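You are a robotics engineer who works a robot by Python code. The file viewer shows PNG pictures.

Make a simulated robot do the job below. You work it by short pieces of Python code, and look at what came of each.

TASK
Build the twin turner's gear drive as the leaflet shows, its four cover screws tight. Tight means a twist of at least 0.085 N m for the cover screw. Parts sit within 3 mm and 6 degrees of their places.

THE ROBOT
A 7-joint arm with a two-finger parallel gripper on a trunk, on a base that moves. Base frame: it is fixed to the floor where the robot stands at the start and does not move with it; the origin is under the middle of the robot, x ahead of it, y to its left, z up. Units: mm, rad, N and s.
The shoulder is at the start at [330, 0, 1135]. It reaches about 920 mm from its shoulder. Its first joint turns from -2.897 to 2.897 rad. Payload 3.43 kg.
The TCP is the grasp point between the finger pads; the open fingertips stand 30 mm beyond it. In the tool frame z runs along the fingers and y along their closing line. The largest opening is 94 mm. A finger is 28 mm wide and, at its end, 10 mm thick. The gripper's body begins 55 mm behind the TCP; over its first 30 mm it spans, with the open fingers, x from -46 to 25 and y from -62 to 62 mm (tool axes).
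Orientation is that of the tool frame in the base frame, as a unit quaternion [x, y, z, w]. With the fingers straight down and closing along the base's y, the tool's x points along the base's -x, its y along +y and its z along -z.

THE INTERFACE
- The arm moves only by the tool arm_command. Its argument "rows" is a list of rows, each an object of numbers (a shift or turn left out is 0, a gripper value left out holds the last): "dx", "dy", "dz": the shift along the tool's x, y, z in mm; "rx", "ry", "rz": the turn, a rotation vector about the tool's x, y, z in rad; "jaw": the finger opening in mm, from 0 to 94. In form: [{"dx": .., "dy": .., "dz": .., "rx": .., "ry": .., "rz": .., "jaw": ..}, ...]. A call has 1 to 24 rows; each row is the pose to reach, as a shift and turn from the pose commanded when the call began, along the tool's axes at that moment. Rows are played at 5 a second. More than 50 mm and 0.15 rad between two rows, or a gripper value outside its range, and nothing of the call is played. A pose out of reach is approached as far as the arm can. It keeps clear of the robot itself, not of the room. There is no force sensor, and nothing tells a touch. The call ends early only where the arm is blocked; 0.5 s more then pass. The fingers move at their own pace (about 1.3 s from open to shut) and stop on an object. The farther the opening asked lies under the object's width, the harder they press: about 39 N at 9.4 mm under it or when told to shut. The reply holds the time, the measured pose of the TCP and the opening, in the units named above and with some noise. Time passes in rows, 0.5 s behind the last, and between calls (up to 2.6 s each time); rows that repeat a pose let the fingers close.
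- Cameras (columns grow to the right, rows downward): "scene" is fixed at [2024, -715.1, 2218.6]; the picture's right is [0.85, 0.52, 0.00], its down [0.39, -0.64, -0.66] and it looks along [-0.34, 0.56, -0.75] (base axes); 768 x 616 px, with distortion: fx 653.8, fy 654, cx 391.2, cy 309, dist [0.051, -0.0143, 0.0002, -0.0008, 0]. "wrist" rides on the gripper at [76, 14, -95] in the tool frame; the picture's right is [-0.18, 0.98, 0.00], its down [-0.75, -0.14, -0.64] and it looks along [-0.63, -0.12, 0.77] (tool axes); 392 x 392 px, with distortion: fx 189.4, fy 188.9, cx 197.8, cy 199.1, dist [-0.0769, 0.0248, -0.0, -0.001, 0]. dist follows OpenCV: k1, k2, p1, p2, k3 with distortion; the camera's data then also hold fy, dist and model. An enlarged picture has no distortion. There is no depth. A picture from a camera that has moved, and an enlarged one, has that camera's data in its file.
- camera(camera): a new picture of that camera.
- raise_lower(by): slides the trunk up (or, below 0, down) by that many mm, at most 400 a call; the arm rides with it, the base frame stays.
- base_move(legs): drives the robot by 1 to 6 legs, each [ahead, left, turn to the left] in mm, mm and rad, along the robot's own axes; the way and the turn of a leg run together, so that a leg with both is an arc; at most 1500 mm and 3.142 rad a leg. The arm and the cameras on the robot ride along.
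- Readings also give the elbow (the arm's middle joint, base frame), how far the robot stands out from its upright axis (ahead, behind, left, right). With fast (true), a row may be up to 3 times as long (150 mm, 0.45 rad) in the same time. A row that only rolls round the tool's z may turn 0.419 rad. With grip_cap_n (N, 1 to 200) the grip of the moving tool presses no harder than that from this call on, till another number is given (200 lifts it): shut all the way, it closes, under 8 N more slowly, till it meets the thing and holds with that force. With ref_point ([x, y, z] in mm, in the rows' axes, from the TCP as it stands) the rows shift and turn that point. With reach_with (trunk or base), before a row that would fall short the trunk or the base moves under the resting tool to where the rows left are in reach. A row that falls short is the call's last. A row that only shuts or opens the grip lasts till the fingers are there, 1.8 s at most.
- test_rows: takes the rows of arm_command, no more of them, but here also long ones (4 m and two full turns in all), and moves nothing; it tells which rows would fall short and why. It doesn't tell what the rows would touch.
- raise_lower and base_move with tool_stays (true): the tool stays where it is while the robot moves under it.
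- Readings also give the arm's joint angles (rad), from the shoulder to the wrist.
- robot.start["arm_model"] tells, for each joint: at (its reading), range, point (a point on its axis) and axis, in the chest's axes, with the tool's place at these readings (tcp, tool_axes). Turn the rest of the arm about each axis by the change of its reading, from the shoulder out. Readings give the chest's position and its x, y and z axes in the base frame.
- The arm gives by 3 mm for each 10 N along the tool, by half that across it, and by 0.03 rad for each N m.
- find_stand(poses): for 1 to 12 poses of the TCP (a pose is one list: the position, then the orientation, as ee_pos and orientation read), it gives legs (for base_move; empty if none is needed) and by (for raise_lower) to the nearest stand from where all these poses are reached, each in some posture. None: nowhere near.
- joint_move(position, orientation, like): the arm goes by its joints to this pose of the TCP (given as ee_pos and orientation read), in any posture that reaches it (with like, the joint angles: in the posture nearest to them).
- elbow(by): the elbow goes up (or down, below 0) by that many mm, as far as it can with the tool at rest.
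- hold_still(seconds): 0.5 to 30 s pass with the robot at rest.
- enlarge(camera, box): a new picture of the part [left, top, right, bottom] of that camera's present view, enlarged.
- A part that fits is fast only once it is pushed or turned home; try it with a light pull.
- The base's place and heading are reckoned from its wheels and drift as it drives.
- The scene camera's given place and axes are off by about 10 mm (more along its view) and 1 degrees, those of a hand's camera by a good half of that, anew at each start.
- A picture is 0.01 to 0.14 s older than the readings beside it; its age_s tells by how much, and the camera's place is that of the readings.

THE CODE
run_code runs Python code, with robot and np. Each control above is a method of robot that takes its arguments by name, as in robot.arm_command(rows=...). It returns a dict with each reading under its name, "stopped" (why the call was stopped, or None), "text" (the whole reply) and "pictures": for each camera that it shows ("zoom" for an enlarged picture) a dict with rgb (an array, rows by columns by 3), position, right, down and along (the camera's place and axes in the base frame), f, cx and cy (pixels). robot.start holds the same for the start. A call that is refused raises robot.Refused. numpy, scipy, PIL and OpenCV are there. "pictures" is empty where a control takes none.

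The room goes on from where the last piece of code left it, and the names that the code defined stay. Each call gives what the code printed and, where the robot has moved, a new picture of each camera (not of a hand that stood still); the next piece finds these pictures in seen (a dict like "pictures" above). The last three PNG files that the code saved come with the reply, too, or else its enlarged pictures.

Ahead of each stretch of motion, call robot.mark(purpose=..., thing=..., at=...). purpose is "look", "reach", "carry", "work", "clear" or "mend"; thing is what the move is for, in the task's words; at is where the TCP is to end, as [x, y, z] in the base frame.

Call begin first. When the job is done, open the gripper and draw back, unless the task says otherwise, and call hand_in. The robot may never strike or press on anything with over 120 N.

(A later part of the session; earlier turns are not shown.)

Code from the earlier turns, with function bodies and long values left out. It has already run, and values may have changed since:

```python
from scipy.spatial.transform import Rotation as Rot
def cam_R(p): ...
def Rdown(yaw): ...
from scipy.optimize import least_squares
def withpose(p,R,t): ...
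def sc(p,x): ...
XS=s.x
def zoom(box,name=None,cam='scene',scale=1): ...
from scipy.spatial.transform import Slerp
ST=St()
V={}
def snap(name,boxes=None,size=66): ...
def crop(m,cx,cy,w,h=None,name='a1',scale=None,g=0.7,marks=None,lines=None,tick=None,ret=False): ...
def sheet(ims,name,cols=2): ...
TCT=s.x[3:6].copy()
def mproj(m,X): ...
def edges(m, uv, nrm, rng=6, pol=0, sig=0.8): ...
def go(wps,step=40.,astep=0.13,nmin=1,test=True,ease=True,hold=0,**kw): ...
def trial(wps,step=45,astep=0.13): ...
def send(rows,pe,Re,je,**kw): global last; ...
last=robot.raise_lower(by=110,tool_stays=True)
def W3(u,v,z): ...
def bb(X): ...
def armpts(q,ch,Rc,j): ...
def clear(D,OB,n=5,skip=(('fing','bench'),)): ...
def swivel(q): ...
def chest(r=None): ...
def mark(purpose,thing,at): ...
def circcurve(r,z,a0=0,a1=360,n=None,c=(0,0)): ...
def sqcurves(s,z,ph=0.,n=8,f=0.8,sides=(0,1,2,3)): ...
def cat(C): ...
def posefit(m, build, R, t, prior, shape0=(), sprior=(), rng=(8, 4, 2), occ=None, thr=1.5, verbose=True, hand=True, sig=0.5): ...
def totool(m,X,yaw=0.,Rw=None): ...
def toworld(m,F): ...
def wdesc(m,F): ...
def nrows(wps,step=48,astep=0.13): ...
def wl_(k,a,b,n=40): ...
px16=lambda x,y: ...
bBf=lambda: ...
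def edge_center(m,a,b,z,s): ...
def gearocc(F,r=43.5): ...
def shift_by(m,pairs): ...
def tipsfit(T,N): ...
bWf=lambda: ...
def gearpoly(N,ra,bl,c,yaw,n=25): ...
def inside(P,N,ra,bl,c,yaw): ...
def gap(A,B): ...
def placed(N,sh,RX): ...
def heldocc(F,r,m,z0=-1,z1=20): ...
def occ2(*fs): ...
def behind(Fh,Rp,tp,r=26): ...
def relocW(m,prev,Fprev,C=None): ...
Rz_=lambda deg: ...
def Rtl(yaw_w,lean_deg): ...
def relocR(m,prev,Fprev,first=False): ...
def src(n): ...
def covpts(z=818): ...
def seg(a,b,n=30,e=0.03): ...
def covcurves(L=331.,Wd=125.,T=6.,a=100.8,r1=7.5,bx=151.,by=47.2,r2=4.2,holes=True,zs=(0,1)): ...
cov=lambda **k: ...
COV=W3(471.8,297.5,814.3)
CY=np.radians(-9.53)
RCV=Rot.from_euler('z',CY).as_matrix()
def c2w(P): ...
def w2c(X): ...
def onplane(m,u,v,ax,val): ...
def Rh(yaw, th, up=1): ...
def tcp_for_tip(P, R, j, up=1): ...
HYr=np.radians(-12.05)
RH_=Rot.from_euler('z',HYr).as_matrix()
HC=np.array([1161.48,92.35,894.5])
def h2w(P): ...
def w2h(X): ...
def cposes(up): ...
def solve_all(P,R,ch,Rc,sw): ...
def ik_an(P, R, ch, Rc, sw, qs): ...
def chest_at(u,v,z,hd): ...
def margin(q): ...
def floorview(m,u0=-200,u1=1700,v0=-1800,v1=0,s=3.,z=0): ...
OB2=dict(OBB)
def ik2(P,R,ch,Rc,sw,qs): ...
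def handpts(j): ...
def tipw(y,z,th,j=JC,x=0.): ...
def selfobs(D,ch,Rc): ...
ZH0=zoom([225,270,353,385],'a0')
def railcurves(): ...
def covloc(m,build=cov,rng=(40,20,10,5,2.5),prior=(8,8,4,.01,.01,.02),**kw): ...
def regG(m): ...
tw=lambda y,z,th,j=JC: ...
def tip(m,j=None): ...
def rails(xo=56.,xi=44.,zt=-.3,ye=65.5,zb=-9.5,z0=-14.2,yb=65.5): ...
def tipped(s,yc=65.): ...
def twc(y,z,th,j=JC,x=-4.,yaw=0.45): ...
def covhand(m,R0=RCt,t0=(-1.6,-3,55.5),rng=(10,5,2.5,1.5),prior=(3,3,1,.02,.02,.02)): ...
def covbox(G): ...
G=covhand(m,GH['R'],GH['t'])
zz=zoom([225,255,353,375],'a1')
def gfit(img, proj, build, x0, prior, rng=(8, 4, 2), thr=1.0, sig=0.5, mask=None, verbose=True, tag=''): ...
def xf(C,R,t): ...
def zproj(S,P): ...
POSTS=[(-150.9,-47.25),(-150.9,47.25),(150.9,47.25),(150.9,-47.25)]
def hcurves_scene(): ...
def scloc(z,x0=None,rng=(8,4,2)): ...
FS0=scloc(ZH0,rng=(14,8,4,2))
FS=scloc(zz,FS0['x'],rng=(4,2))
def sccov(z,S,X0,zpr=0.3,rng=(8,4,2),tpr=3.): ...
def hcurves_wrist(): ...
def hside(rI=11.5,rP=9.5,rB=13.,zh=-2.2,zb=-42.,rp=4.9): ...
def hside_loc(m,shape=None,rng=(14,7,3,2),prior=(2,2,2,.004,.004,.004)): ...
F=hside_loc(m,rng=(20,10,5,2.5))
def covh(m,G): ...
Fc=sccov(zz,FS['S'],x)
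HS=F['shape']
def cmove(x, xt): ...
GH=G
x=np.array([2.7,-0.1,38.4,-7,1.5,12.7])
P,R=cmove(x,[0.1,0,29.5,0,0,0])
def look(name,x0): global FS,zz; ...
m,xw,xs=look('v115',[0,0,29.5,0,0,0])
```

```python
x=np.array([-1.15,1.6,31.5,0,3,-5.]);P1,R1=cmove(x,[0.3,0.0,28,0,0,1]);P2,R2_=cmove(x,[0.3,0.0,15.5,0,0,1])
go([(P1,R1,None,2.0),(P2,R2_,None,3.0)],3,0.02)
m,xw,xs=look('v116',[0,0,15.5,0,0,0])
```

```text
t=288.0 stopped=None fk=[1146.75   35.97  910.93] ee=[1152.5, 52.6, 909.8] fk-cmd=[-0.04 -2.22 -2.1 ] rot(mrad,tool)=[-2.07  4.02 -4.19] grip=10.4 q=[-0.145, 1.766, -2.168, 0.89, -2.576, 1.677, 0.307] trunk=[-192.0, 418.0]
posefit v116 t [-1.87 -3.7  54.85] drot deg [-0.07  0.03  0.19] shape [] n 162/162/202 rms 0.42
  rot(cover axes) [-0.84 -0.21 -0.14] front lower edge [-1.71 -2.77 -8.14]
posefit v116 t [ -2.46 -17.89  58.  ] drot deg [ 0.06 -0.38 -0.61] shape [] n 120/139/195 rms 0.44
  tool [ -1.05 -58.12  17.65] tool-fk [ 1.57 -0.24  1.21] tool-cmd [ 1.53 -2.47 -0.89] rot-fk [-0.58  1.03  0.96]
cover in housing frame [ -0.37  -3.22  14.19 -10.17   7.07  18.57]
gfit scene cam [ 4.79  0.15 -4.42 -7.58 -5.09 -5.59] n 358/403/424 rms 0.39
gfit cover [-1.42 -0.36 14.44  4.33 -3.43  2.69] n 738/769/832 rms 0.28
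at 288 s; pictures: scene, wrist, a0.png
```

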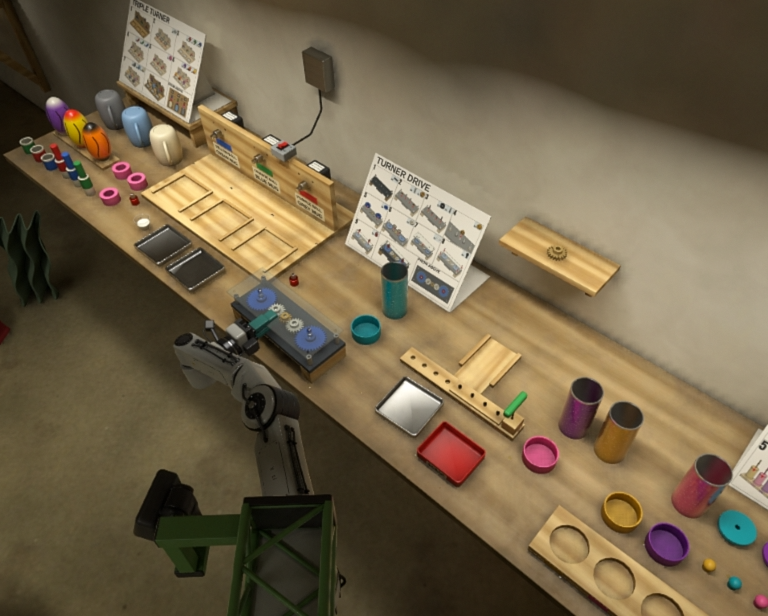

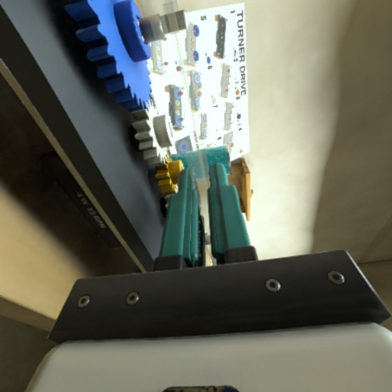

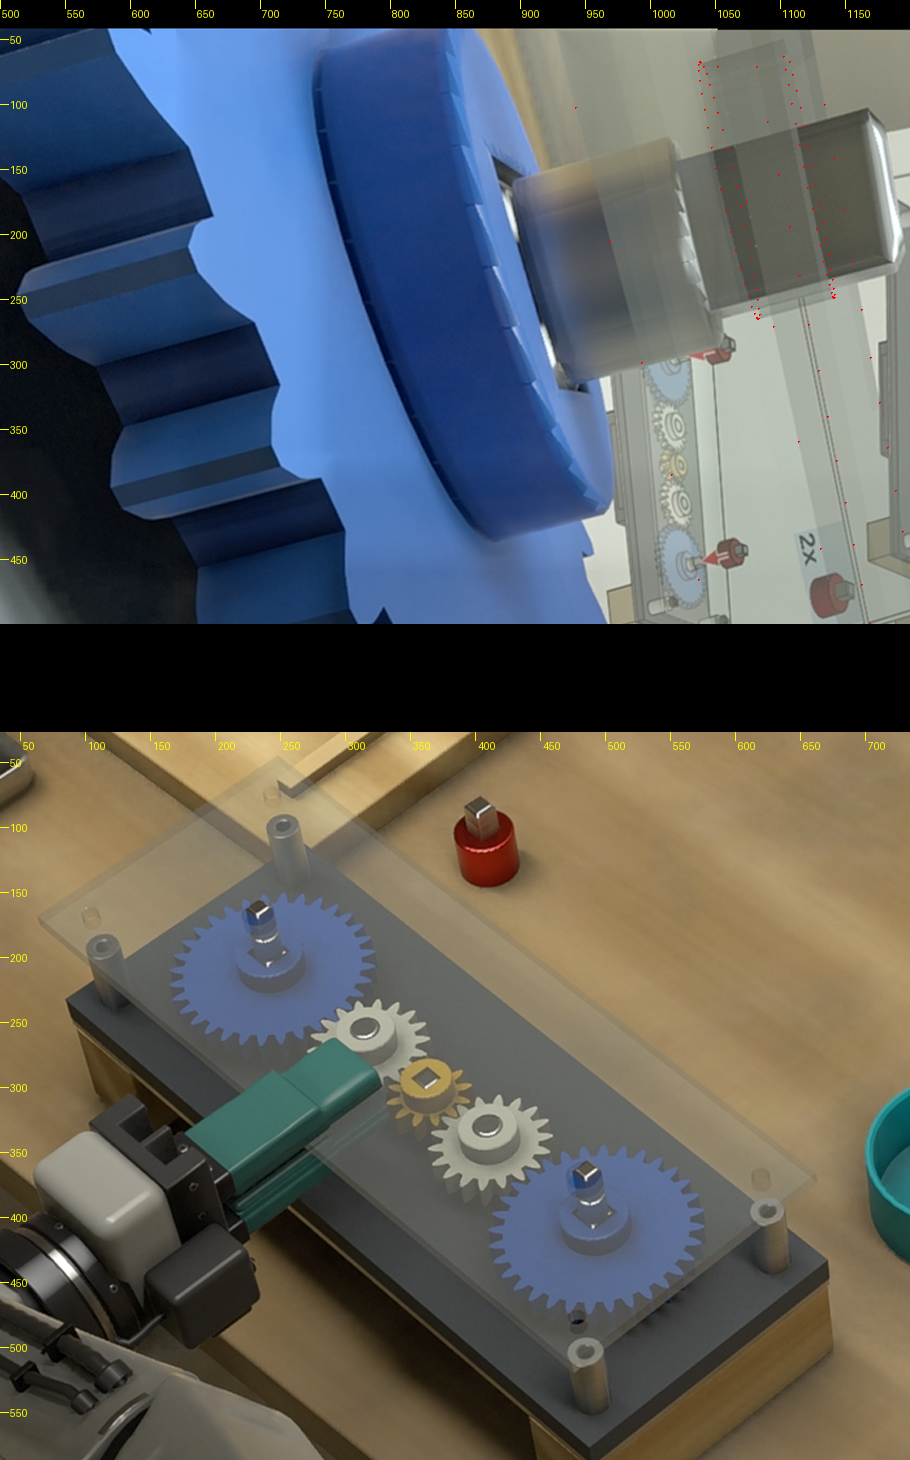

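```python
x=np.array([-1.7,-0.4,14.4,0,0,2.5]);P1,R1=cmove(x,[0.2,0.0,13.3,0,0,1]);P2,R2_=cmove(x,[0.1,0.0,3.0,0,0,0.5])
go([(P1,R1,None,1.2),(P2,R2_,None,2.5)],3,0.02)
m,xw,xs=look('v117',[0,0,3,0,0,0])
```

```text
t=289.9 stopped=None fk=[1148.66   36.08  899.88] ee=[1155.7, 52.2, 899.1] fk-cmd=[ 0.13 -2.16 -1.75] rot(mrad,tool)=[-0.98  8.28 -4.78] grip=10.4 q=[-0.143, 1.751, -2.173, 0.894, -2.581, 1.677, 0.323] trunk=[-192.0, 418.0]
posefit v117 t [-1.95 -3.72 54.77] drot deg [-0.1   0.02  0.1 ] shape [] n 162/162/205 rms 0.35
  rot(cover axes) [-0.87 -0.22 -0.24] front lower edge [-1.69 -2.76 -8.22]
posefit v117 t [ 0.35 -8.37 60.66] drot deg [ 0.36 -0.24  0.45] shape [] n 75/108/186 rms 0.65
  tool [  0.7  -60.64   8.47] tool-fk [ 0.85 -3.18  3.08] tool-cmd [ 0.98 -5.34  1.33] rot-fk [-0.9   0.97 -0.1 ]
cover in housing frame [  2.36  -5.87   4.64 -16.89   4.01   0.68]
gfit scene cam [ 4.8   0.15 -4.39 -7.67 -4.97 -5.61] n 351/401/424 rms 0.40
gfit cover [ 0.39 -2.    4.93 -1.65 14.26 13.03] n 602/660/832 rms 0.43
at 290 s; pictures: scene, wrist, a0.png
```

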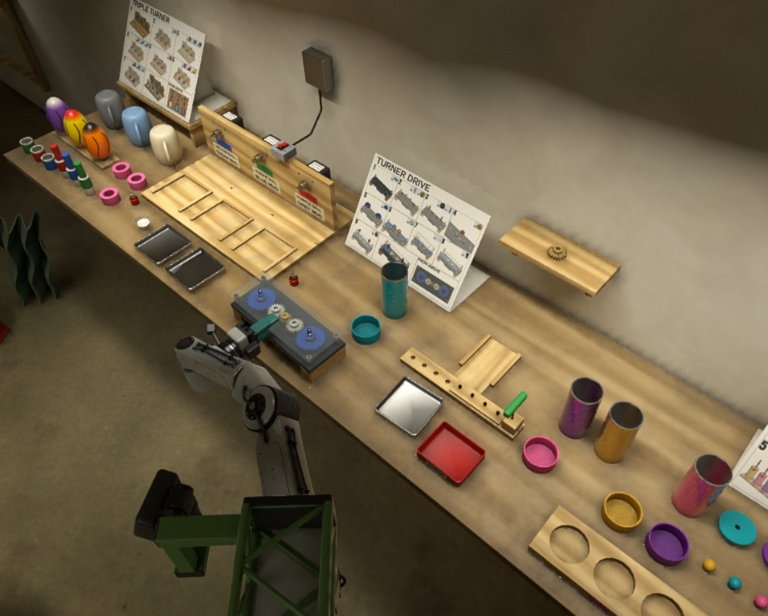

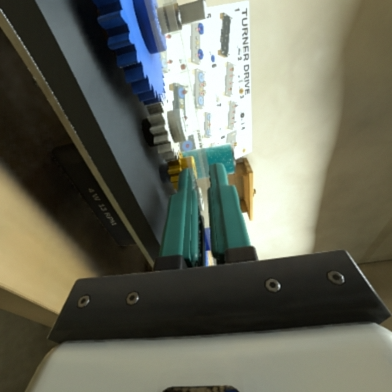

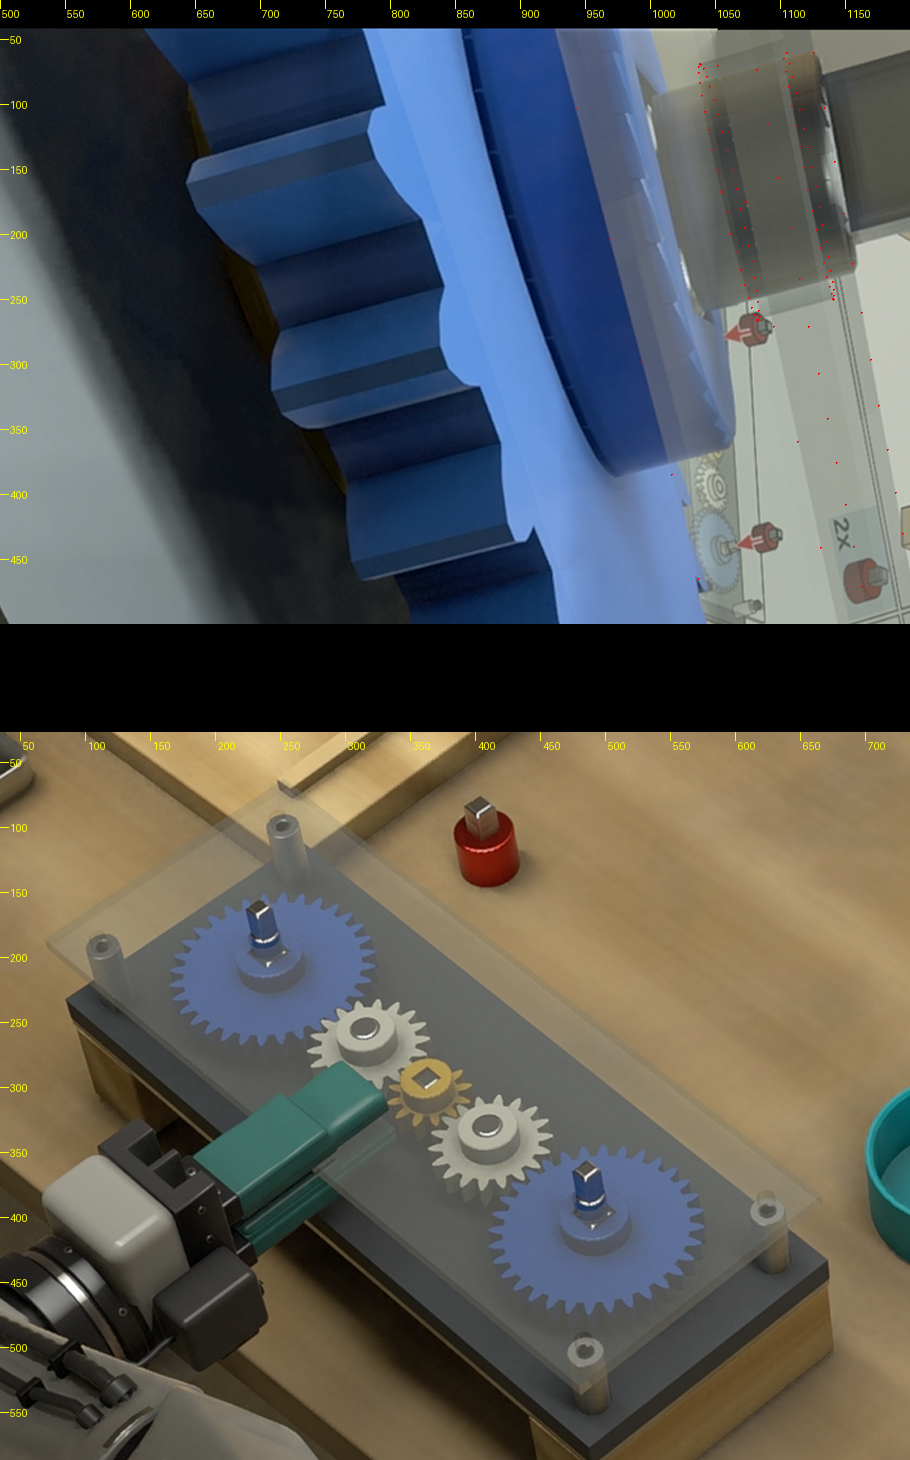

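```python
for z0 in (2.8,3.3,3.8):
    Fc=sccov(zz,FS['S'],[0,-0.5,z0,2,0,5],zpr=0.03,tpr=3,rng=(4,3,2,2))
zl=zoom([226,270,276,312]);zr_=zoom([296,328,346,370])
sheet([crop(zl,384,307,768,614,ret=True,scale=0.95,g=0.7),crop(zr_,384,307,768,614,ret=True,scale=0.95,g=0.7)],'a0',2)
crop(zz,384,307,768,614,'a1',scale=1.7,lines=[Fc['uv'],Fc['e']],g=0.8)
```

```text
gfit cover [ 0.96 -1.03  2.8   2.62 -4.39  4.81] n 672/699/832 rms 0.29
gfit cover [ 1.33 -1.26  3.3   2.11 -4.86  4.62] n 671/698/832 rms 0.29
gfit cover [ 1.7  -1.49  3.8   1.62 -5.35  4.42] n 673/702/832 rms 0.29
at 290 s; pictures: a0.png, a1.png
```

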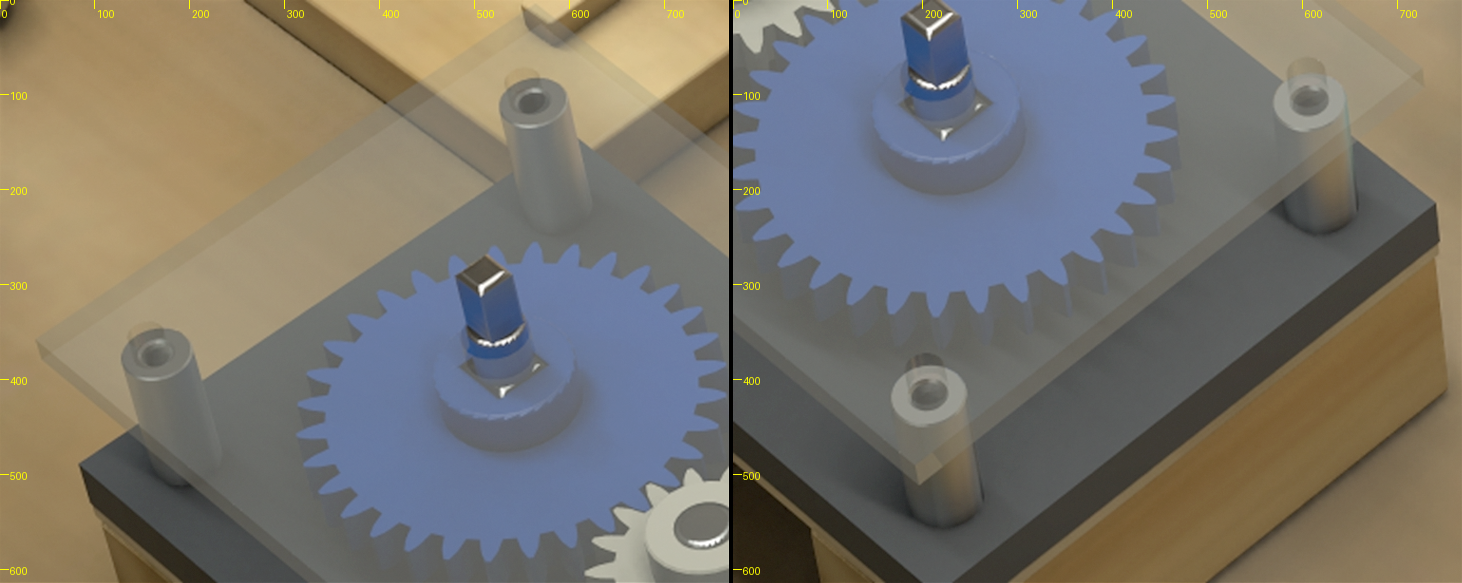

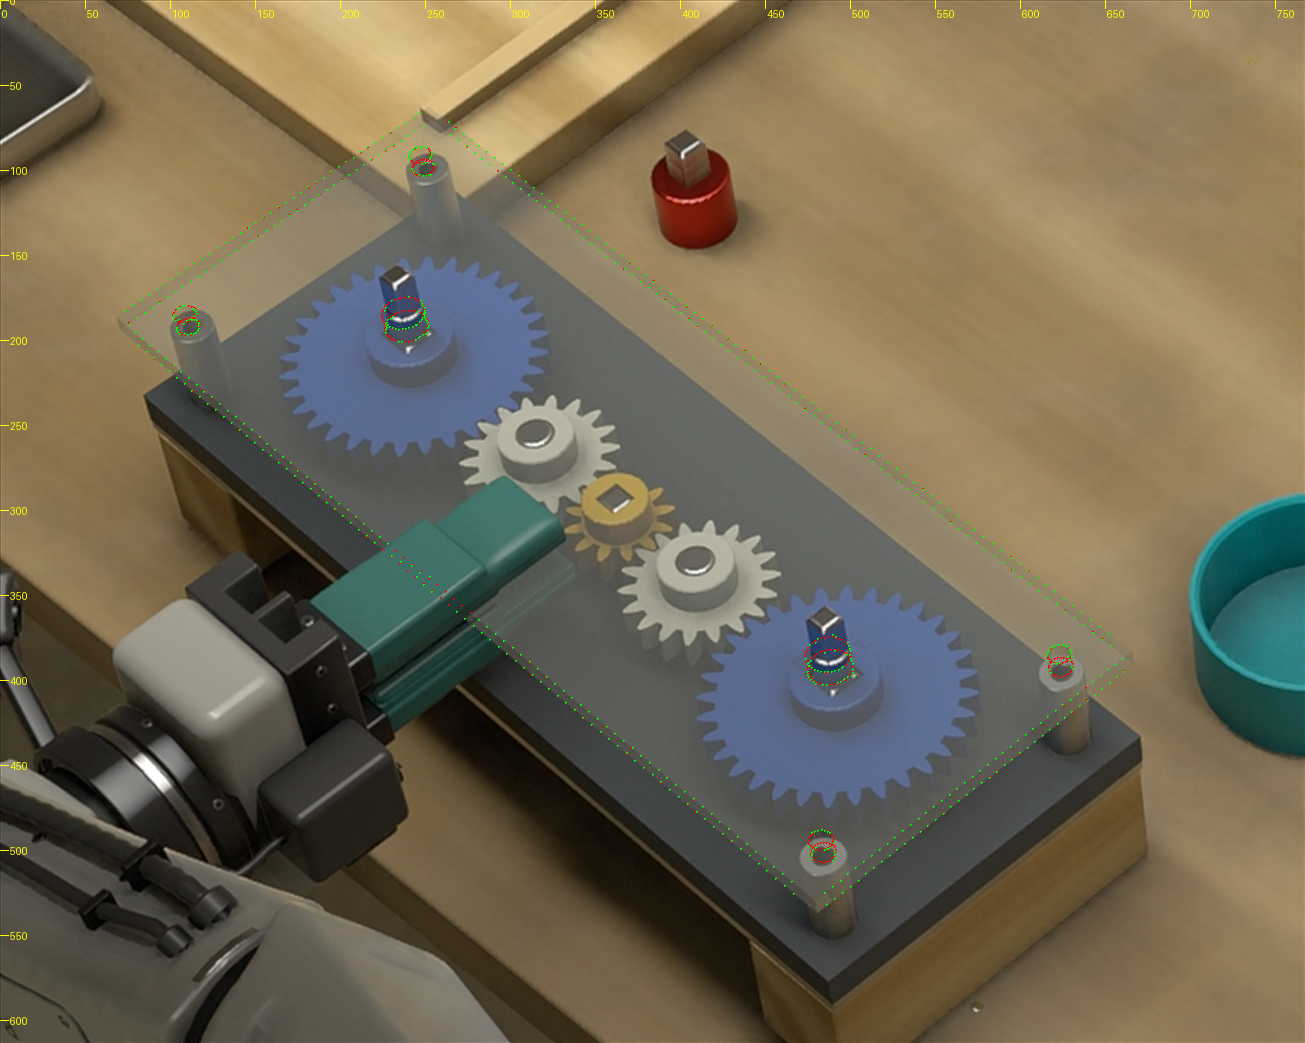

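```python
x=np.array([0.3,-0.6,2.1,1,-3.5,4.8]);P1,R1=cmove(x,[0.,0.0,-0.5,0,0,0.5])
go([(P1,R1)],1.3,0.02)
def look0(z0=0.,zpr=0.02,tpr=0.5):
    global zz,FS
    zz=zoom([225,258,353,378]);FS=scloc(zz,FS['x'],rng=(4,2))
    Fc=sccov(zz,FS['S'],[0,0,z0,0,0,0],zpr=zpr,tpr=tpr,rng=(4,3,2,2));return Fc
Fc=look0();Fc2=look0(tpr=5)
m=snap('v118',[(0,0,260,330)]);G=covhand(m,GH['R'],GH['t'],rng=(5,2.5,1.5))
zl=zoom([226,270,276,312]);zr_=zoom([296,328,346,370])
sheet([crop(zl,384,307,768,614,ret=True,scale=0.95,g=0.7),crop(zr_,384,307,768,614,ret=True,scale=0.95,g=0.7),crop(m,1000,250,560,420,ret=True,scale=1.3,lines=[G['uv']])],'a0',2)
```

```text
t=290.9 stopped=None fk=[1147.91   36.86  898.01] ee=[1156.1, 55.0, 897.3] fk-cmd=[-0.24 -2.08 -1.09] rot(mrad,tool)=[-3.12  2.77 -2.07] grip=10.4 q=[-0.152, 1.74, -2.171, 0.869, -2.585, 1.677, 0.323] trunk=[-192.0, 418.0]
gfit scene cam [ 4.74  0.19 -3.95 -7.25 -4.74 -5.26] n 349/394/424 rms 0.42
gfit cover [-0.09  0.01  0.01  2.21  1.4  -4.56] n 704/741/832 rms 0.32
gfit scene cam [ 4.77  0.18 -4.09 -7.45 -4.8  -5.28] n 348/394/424 rms 0.42
gfit cover [-0.1   0.03  0.    4.52  1.6  -4.6 ] n 708/743/832 rms 0.30
posefit v118 t [-1.84 -3.73 54.69] drot deg [-0.13 -0.    0.05] shape [] n 163/163/205 rms 0.33
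  rot(cover axes) [-0.9  -0.24 -0.29] front lower edge [-1.52 -2.74 -8.3 ]
at 291 s; pictures: scene, wrist, a0.png
```

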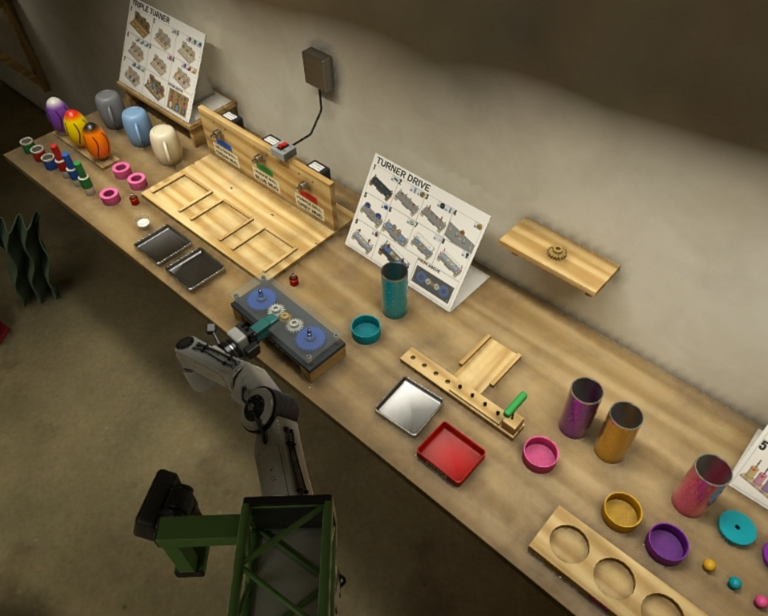

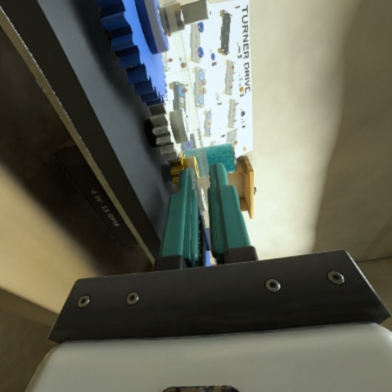

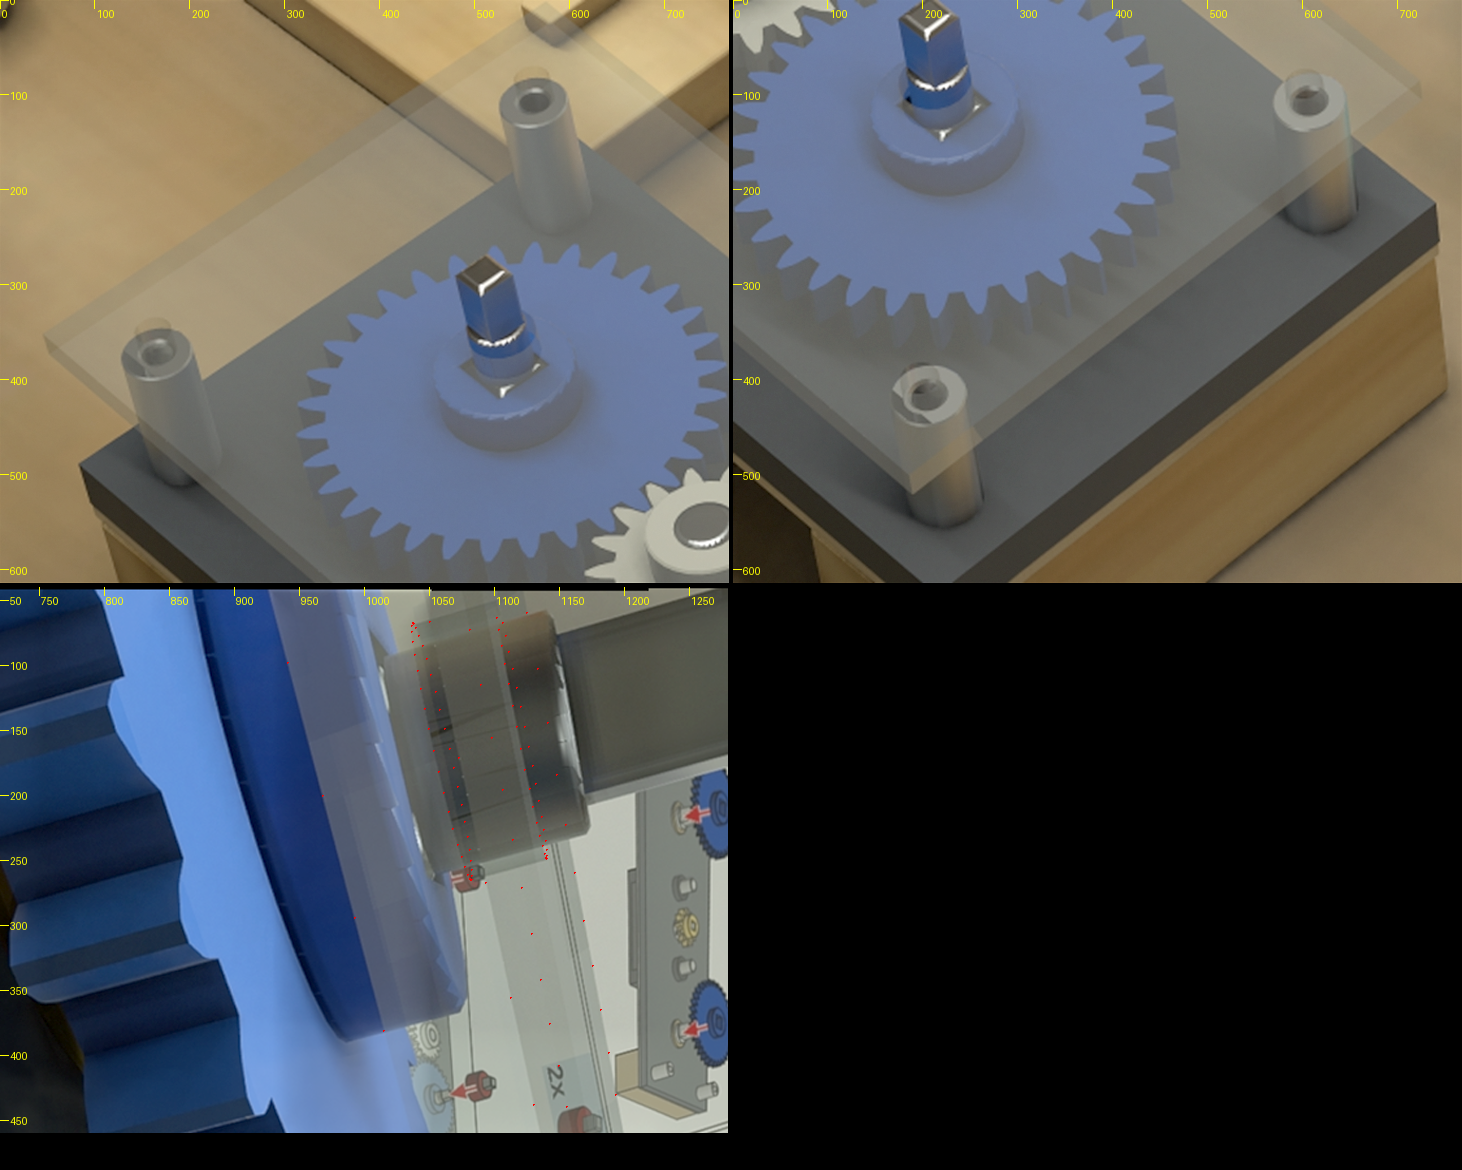

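```python
x=np.array([0,0.,0,2.5,0,-3.8]);P1,R1=cmove(x,[0.,0.0,0,0,0,0])
go([(P1,R1)],1.3,0.02)
Fc=look0(tpr=3)
```

```text
t=291.5 stopped=None fk=[1148.78   37.33  897.8 ] ee=[1156.3, 55.2, 897.3] fk-cmd=[ 0.44 -1.57 -1.44] rot(mrad,tool)=[-0.24 -1.59 -1.93] grip=10.4 q=[-0.148, 1.742, -2.169, 0.873, -2.581, 1.676, 0.323] trunk=[-192.0, 418.0]
gfit scene cam [ 4.5   0.3  -2.6  -4.95 -3.88 -4.88] n 320/375/424 rms 0.38
gfit cover [ 0.17  0.05  0.    0.68  1.62 -3.16] n 704/739/832 rms 0.31
at 292 s; pictures: scene, wrist, 4100_zoom.png
```

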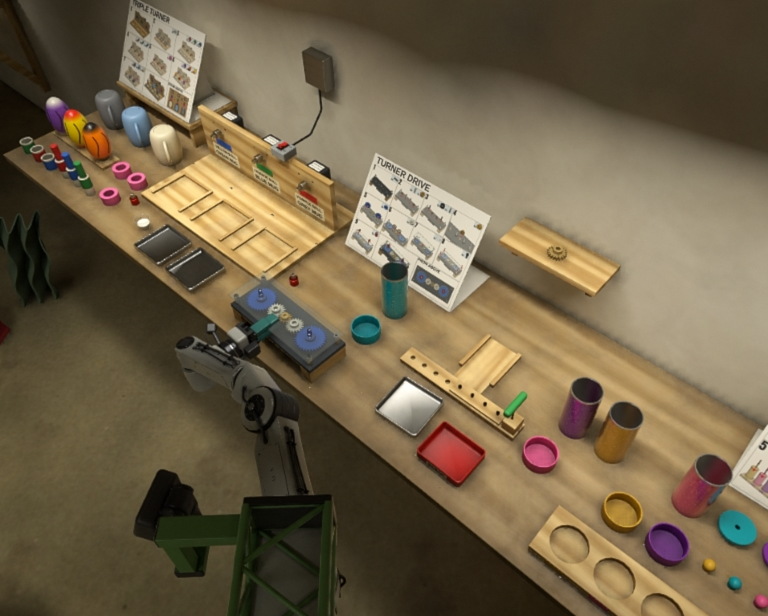

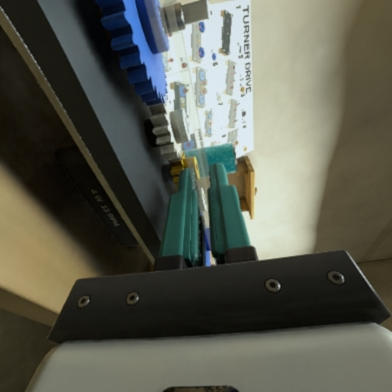

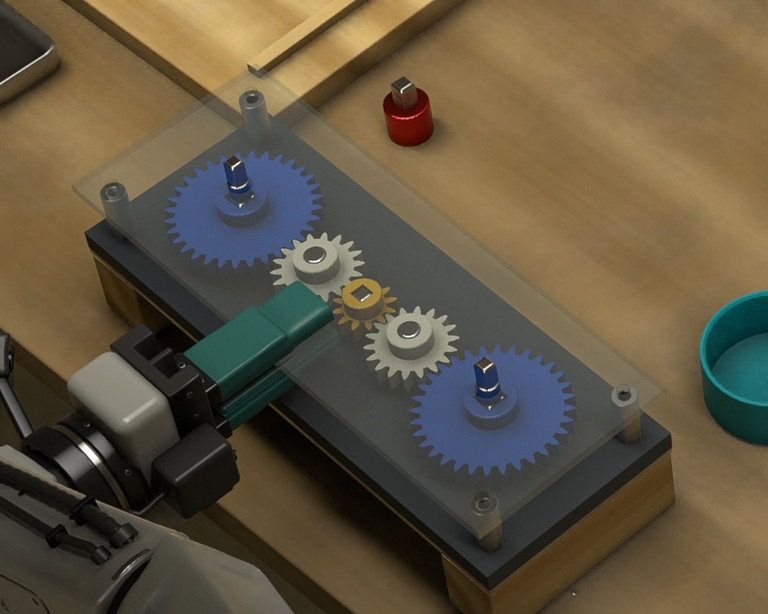

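```python
SCR=[c2w((1+39.25*i,-135.93,21.8)) for i in range(4)]
OB3={k:v for k,v in OB2.items()};OB3['housing']=((-170,-71,800),(170,71,901))
P1,R1=cmove(np.array([0,0.,0,0,0,-2.5]),[0.,0.0,0,0,0,0])
Rv=Rdown(np.radians(80.4));sl=Slerp([0,1],Rot.from_matrix(np.array([R1,Rv])))
back=P1-R1[:,2]*56
wps=[(back,R1,None,20),(W3(70,-135,950),sl(0.2).as_matrix()),(W3(290,-40,965),sl(0.65).as_matrix()),(SCR[0]+[-10,-15,85],Rv),(SCR[0]+[0,0,46],Rv,None,20)]
def pchk(wps,OB,sw=(45,15),j=20,fr=(.33,.66,1),extra=None):
    pp,RR=ST.p,ST.R;q=np.array(last['joint angles']);n=len(wps)*len(fr);k=0;ch,Rc=chest()
    for w in wps:
        Rw=w[1] if len(w)>1 and w[1] is not None else RR
        for f in fr:
            k+=1;Ri=Slerp([0,1],Rot.from_matrix(np.array([RR,Rw])))(f).as_matrix();P=pp+(w[0]-pp)*f
            q,e=ik2(P,Ri,ch,Rc,sw[0]+(sw[1]-sw[0])*k/n,q);D=armpts(q,ch,Rc,j)
            print(bb(P),q.round(2),'' if e<1 else 'X',clear(D,OB,2),selfobs(D,ch,Rc))
        pp,RR=w[0],Rw
pchk(wps,OB3);print(nrows(wps,48,0.14),trial(wps,48,.14))
```

```text
[  0.1 -72.2 899. ] [-0.13  1.73 -2.08  0.92 -2.66  1.74  0.3 ]  [(-21.7, 'fing', 'housing'), (26.3, 'fing', 'shafts')] (59.4, 'upper', 'head')
[ -0.7 -90.6 898.8] [-0.14  1.72 -2.05  0.96 -2.67  1.79  0.3 ]  [(-11.2, 'fing', 'housing'), (44.8, 'fing', 'shafts')] (58.0, 'upper', 'head')
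[  -1.4 -109.7  898.5] [-0.15  1.72 -2.02  1.   -2.69  1.84  0.3 ]  [(7.9, 'fing', 'housing'), (63.9, 'fing', 'shafts')] (56.4, 'upper', 'head')
[  22.1 -118.   915.5] [-0.03  1.82 -1.99  1.25 -2.59  1.84  0.26]  [(17.4, 'fing', 'housing'), (72.0, 'fing', 'shafts')] (76.2, 'upper', 'head')
[  45.7 -126.4  932.5] [ 0.08  1.9  -1.93  1.44 -2.51  1.82  0.2 ]  [(28.4, 'fing', 'housing'), (81.1, 'fing', 'shafts')] (94.7, 'upper', 'head')
[  70. -135.  950.] [ 0.19  1.96 -1.85  1.59 -2.42  1.78  0.11]  [(44.3, 'fing', 'housing'), (91.6, 'fing', 'shafts')] (105.1, 'upper', 'head')
[ 142.6 -103.7  955. ] [ 0.52  2.05 -1.71  1.82 -2.22  1.53 -0.11]  [(26.9, 'fing', 'housing'), (68.5, 'fing', 'shafts')] (107.0, 'upper', 'head')
[215.2 -72.3 959.9] [ 0.85  2.1  -1.61  1.88 -1.94  1.24 -0.51]  [(42.9, 'fing', 'housing'), (83.5, 'fing', 'shafts')] (111.3, 'upper', 'head')
[290. -40. 965.] [ 1.1   2.13 -1.6   1.81 -1.54  1.06 -1.12]  [(98.5, 'fing', 'housing'), (128.7, 'fing', 'silver')] (117.4, 'upper', 'head')
[348.   21.1 950.5] [ 1.18  2.09 -1.71  1.6  -1.26  1.08 -1.68]  [(98.3, 'fing', 'silver'), (138.8, 'fing', 'rack')] (120.6, 'upper', 'head')
[405.9  82.2 936. ] [ 1.14  2.02 -1.82  1.29 -1.1   1.27 -2.17]  [(86.7, 'fing', 'silver'), (93.2, 'fing', 'rack')] (122.5, 'upper', 'head')
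[465.6 145.1 921.1] [ 1.    1.92 -1.95  0.83 -1.06  1.55 -2.63]  [(54.1, 'fing', 'scr'), (65.1, 'fing', 'blk')] (120.1, 'upper', 'head')
[468.  150.5 908.2] [ 1.    1.89 -1.92  0.81 -1.11  1.55 -2.64]  [(41.2, 'fing', 'scr'), (52.2, 'fing', 'blk')] (120.8, 'upper', 'head')
[470.5 156.  895.4] [ 1.    1.85 -1.89  0.78 -1.15  1.55 -2.65]  [(28.4, 'fing', 'scr'), (39.4, 'fing', 'blk')] (121.5, 'upper', 'head')
[473.  161.6 882.1] [ 0.99  1.81 -1.86  0.76 -1.2   1.56 -2.66]  [(15.1, 'fing', 'scr'), (26.1, 'fing', 'blk')] (122.0, 'upper', 'head')
22 every row is in reach
at 292 s; pictures: scene, wrist
```

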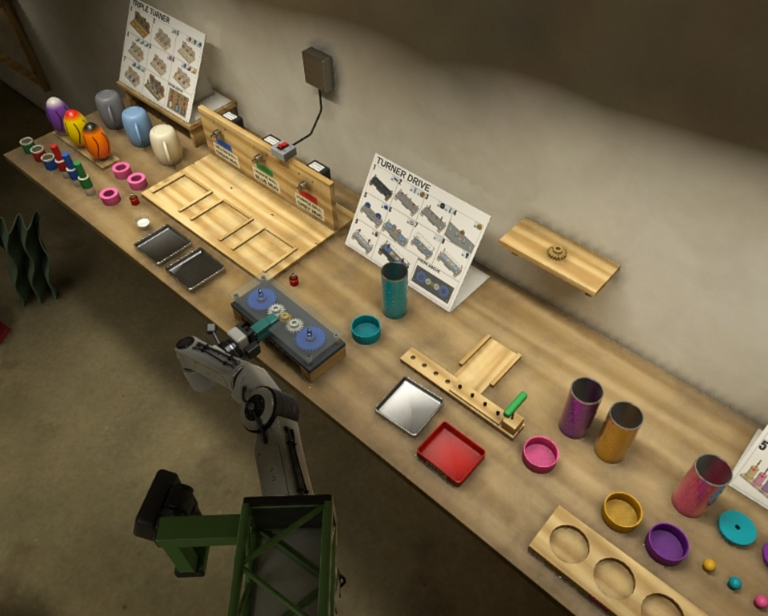

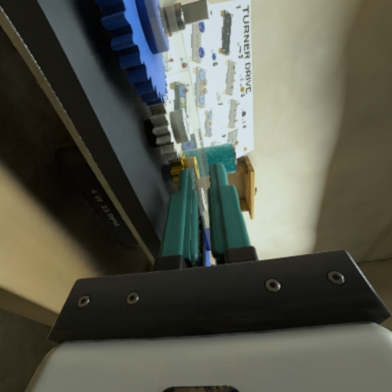

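```python
def row_to(P,R,**k):
    d=ST.R.T@(P-ST.p);rv=Rot.from_matrix(ST.R.T@R).as_rotvec();return dict(dx=float(d[0]),dy=float(d[1]),dz=float(d[2]),rx=float(rv[0]),ry=float(rv[1]),rz=float(rv[2]),**k)
back=P1-R1[:,2]*62
mark('clear','cover',back)
rows=[row_to(P1,R1),row_to(P1,R1,jaw=21.)]+[row_to(P1-R1[:,2]*d,R1) for d in (5,16,30,46,62)]
print(robot.test_rows(rows=rows)['text']);send(rows,back,R1,21.)
Fc=look0(tpr=0.5)
```

```text
every row is in reach
 t=293.7 stopped=None fk=[1136.91  -23.82  896.94] ee=[1141.2, -7.6, 896.0] fk-cmd=[ 1.35 -2.06 -1.52] rot(mrad,tool)=[-2.32  3.16 -2.37] grip=21.2 q=[-0.195, 1.77, -2.166, 0.993, -2.545, 1.81, 0.368] trunk=[-192.0, 418.0]
gfit scene cam [ 4.39  0.36 -1.88 -4.   -3.28 -4.63] n 310/368/424 rms 0.41
gfit cover [0.2  0.82 0.   0.26 1.6  3.91] n 714/741/832 rms 0.28
at 294 s; pictures: scene, wrist, 4106_zoom.png
```

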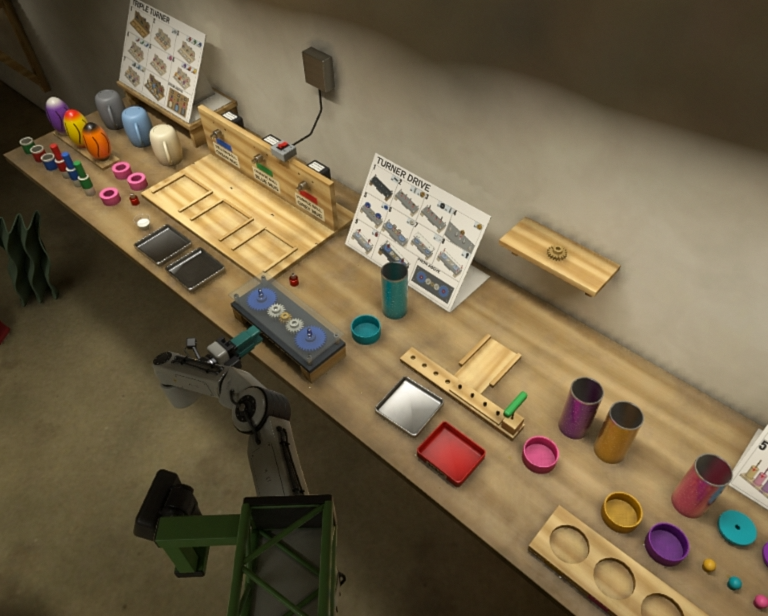

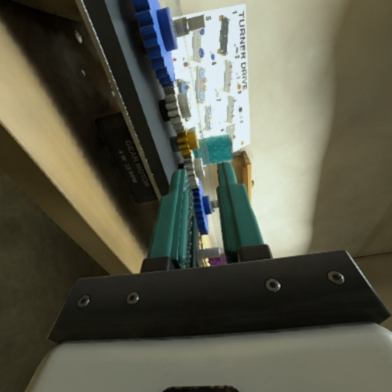

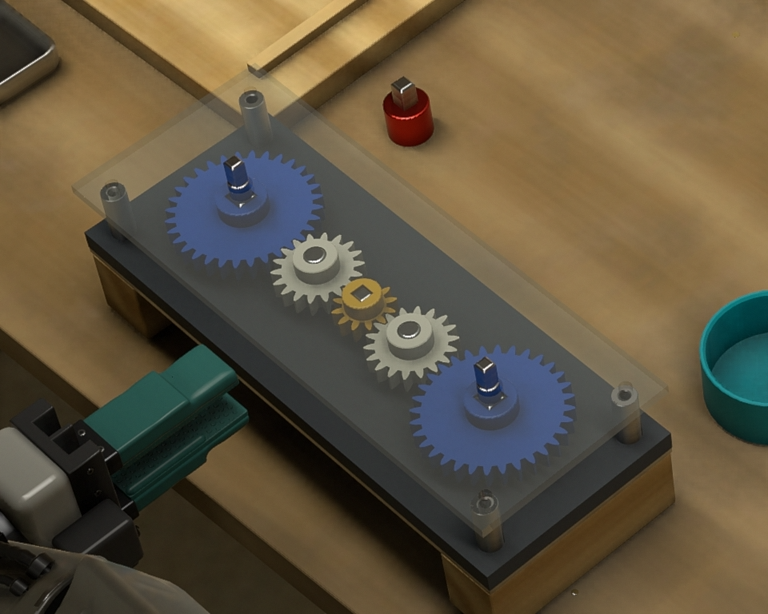

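```python
sl=Slerp([0,1],Rot.from_matrix(np.array([ST.R,Rv])))
wps=[(W3(70,-135,950),sl(0.2).as_matrix(),20.),(W3(290,-40,965),sl(0.65).as_matrix()),(SCR[0]+[-10,-15,85],Rv),(SCR[0]+[0,0,46],Rv,None,18)]
mark('reach','cover screw',SCR[0]+[0,0,25])
go(wps,48,0.14)
m=snap('v119');print(swivel(m['q']))
P=mproj(m,np.vstack([cat(circcurve(5,s[2],c=s[:2]))[0] for s in SCR]))
crop(m,1285,1000,1000,900,'a0',scale=1.1,lines=[P])
```

```text
t=297.9 stopped=None fk=[1649.95  171.81  877.95] ee=[1660.7, 169.5, 877.9] fk-cmd=[ 0.16 -0.62 -4.15] rot(mrad,tool)=[ 3.36 -2.7  -2.33] grip=20.2 q=[1.009, 1.71, -1.583, 0.763, -1.47, 1.662, -2.634] trunk=[-192.0, 418.0]
(np.float64(2.5319324105377508), np.float64(655.198122215916))
at 298 s; pictures: scene, wrist, a0.png
```

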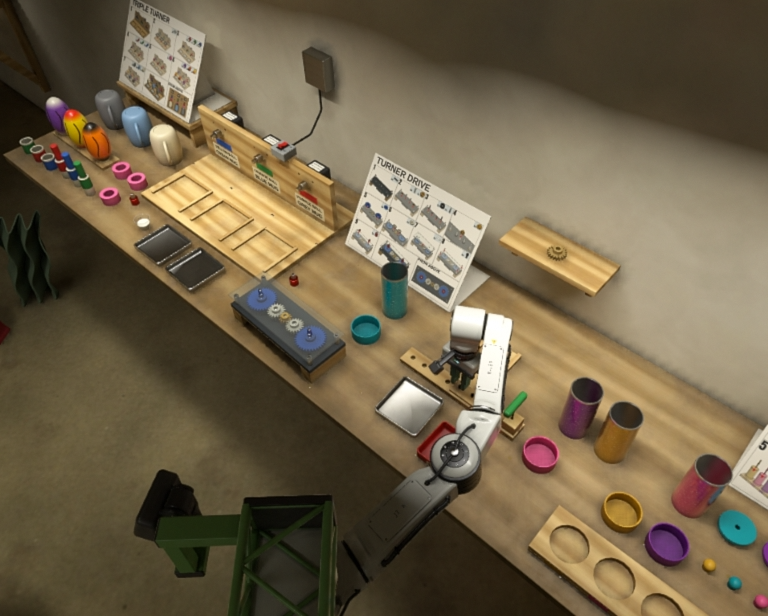

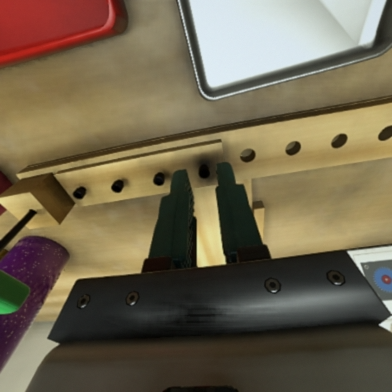

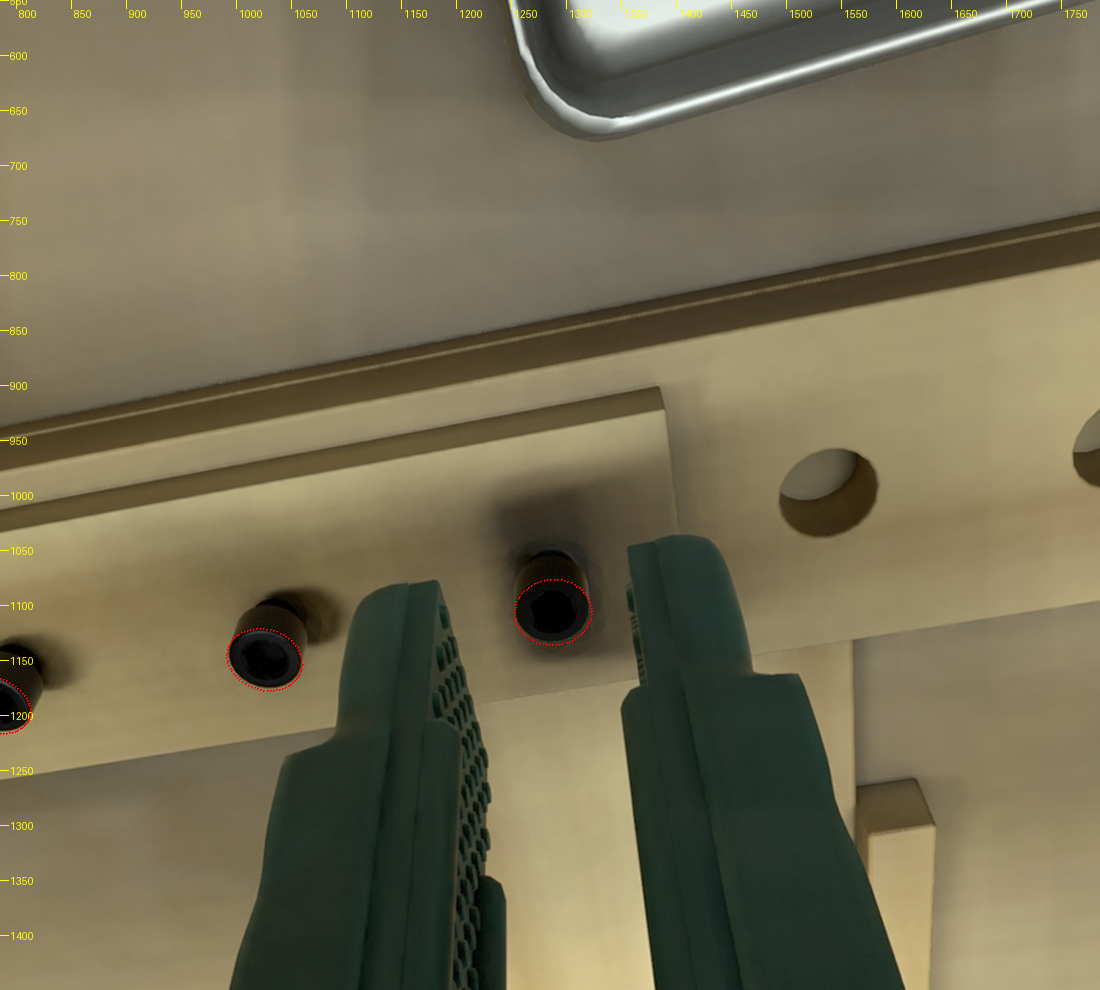

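```python
def cylsil(r,z0,z1,cam,c=(0,0),top=True,bot=True,side=True,topfull=False,n=10,ch=0.):
    # outline of an upright cylinder seen from cam (part frame), from above
    d=np.array(cam[:2])-c;a=np.degrees(np.arctan2(d[1],d[0]));C=[]
    if top: C+=circcurve(r-ch*0.5,z1-ch*0.3,0,350,36,c) if topfull else circcurve(r-ch*0.5,z1-ch*0.3,a+100,a+260,18,c)
    if bot: C+=circcurve(r,z0,a-80,a+80,18,c)
    if side:
        for s in (-1,1):
            t=np.radians(a)+s*np.arccos(min(r/np.linalg.norm(d),1));p=np.array(c)+r*np.array([np.cos(t),np.sin(t)]);C+=seg((*p,z0),(*p,z1-ch),n,.12)
    return C
def rackcurves(cam,idx,r=5.,h=6.,zt=21.8):
    C=seg((-17,-156,11.6),(137,-156,11.6),50)+seg((-17,-116,11.6),(137,-116,11.6),40)+seg((-17,-156,11.6),(-17,-116,11.6),16)
    for i in idx: C+=cylsil(r,zt-h,zt,cam,c=(1+39.25*i,-135.93),bot=False,ch=.5)
    return C
def rackloc(m,idx,rng=(8,4,2),**kw):
    R,t=totool(m,COV,CY);cam=R.T@(TCT-t)
    F=posefit(m,lambda:rackcurves(cam,idx),R,t,(3,3,2,.003,.003,.006),rng=rng,thr=.6,**kw);Rn=RCV@F['R'].T;m['tool']=(COV-Rn@F['t'],Rn)
    print('  tool',bb(m['tool'][0]),'tool-fk',(m['tool'][0]-m['fk'][0]).round(2),'tool-cmd',(m['tool'][0]-m['cmd'][0]).round(2),'rot-fk',np.degrees(Rot.from_matrix(Rn@m['fk'][1].T).as_rotvec()).round(2));return F
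F=rackloc(m,(0,1,2,3))
R,t=totool(m,SCR[0],0);cam=R.T@(TCT-t)
F1=posefit(m,lambda r,h:cylsil(r,-h,0,cam,ch=.5,topfull=True),R,t,(1,1,.05,.005,.005,.001),(5,6),(.3,1),rng=(5,3,2),thr=.5);print(wdesc(m,F1),SCR[0])
ims=[crop(m,1288,1095,130,ret=True,scale=5.5,g=0.35),crop(m,1288,1095,130,ret=True,scale=5.5,g=0.35,lines=[F1['uv'],F1['e']]),crop(m,1030,1135,130,ret=True,scale=5.5,g=0.35,lines=[F['uv']]),crop(m,330,1320,520,ret=True,scale=5.5/4,g=0.6)];sheet(ims,'a0',2)
```

```text
posefit v119 t [-136.65    1.3    63.26] drot deg [ 0.58 -0.12  0.08] shape [] n 197/212/227 rms 0.46
  tool [473.2 161.3 878.6] tool-fk [-0.02  0.35  0.63] tool-cmd [ 0.14 -0.27 -3.52] rot-fk [-0.55  0.22 -0.08]
posefit v119 t [-0.43  0.25 42.48] drot deg [ 0.13 -0.16 -0.  ] shape [5.05 5.35] n 51/53/74 rms 0.23
(array([1649.75,  172.3 ,  836.1 ]), 'yaw -0.00', 'tilt', array([-0.16, -0.13])) [1649.79  172.43  836.1 ]
at 298 s; pictures: a0.png
```

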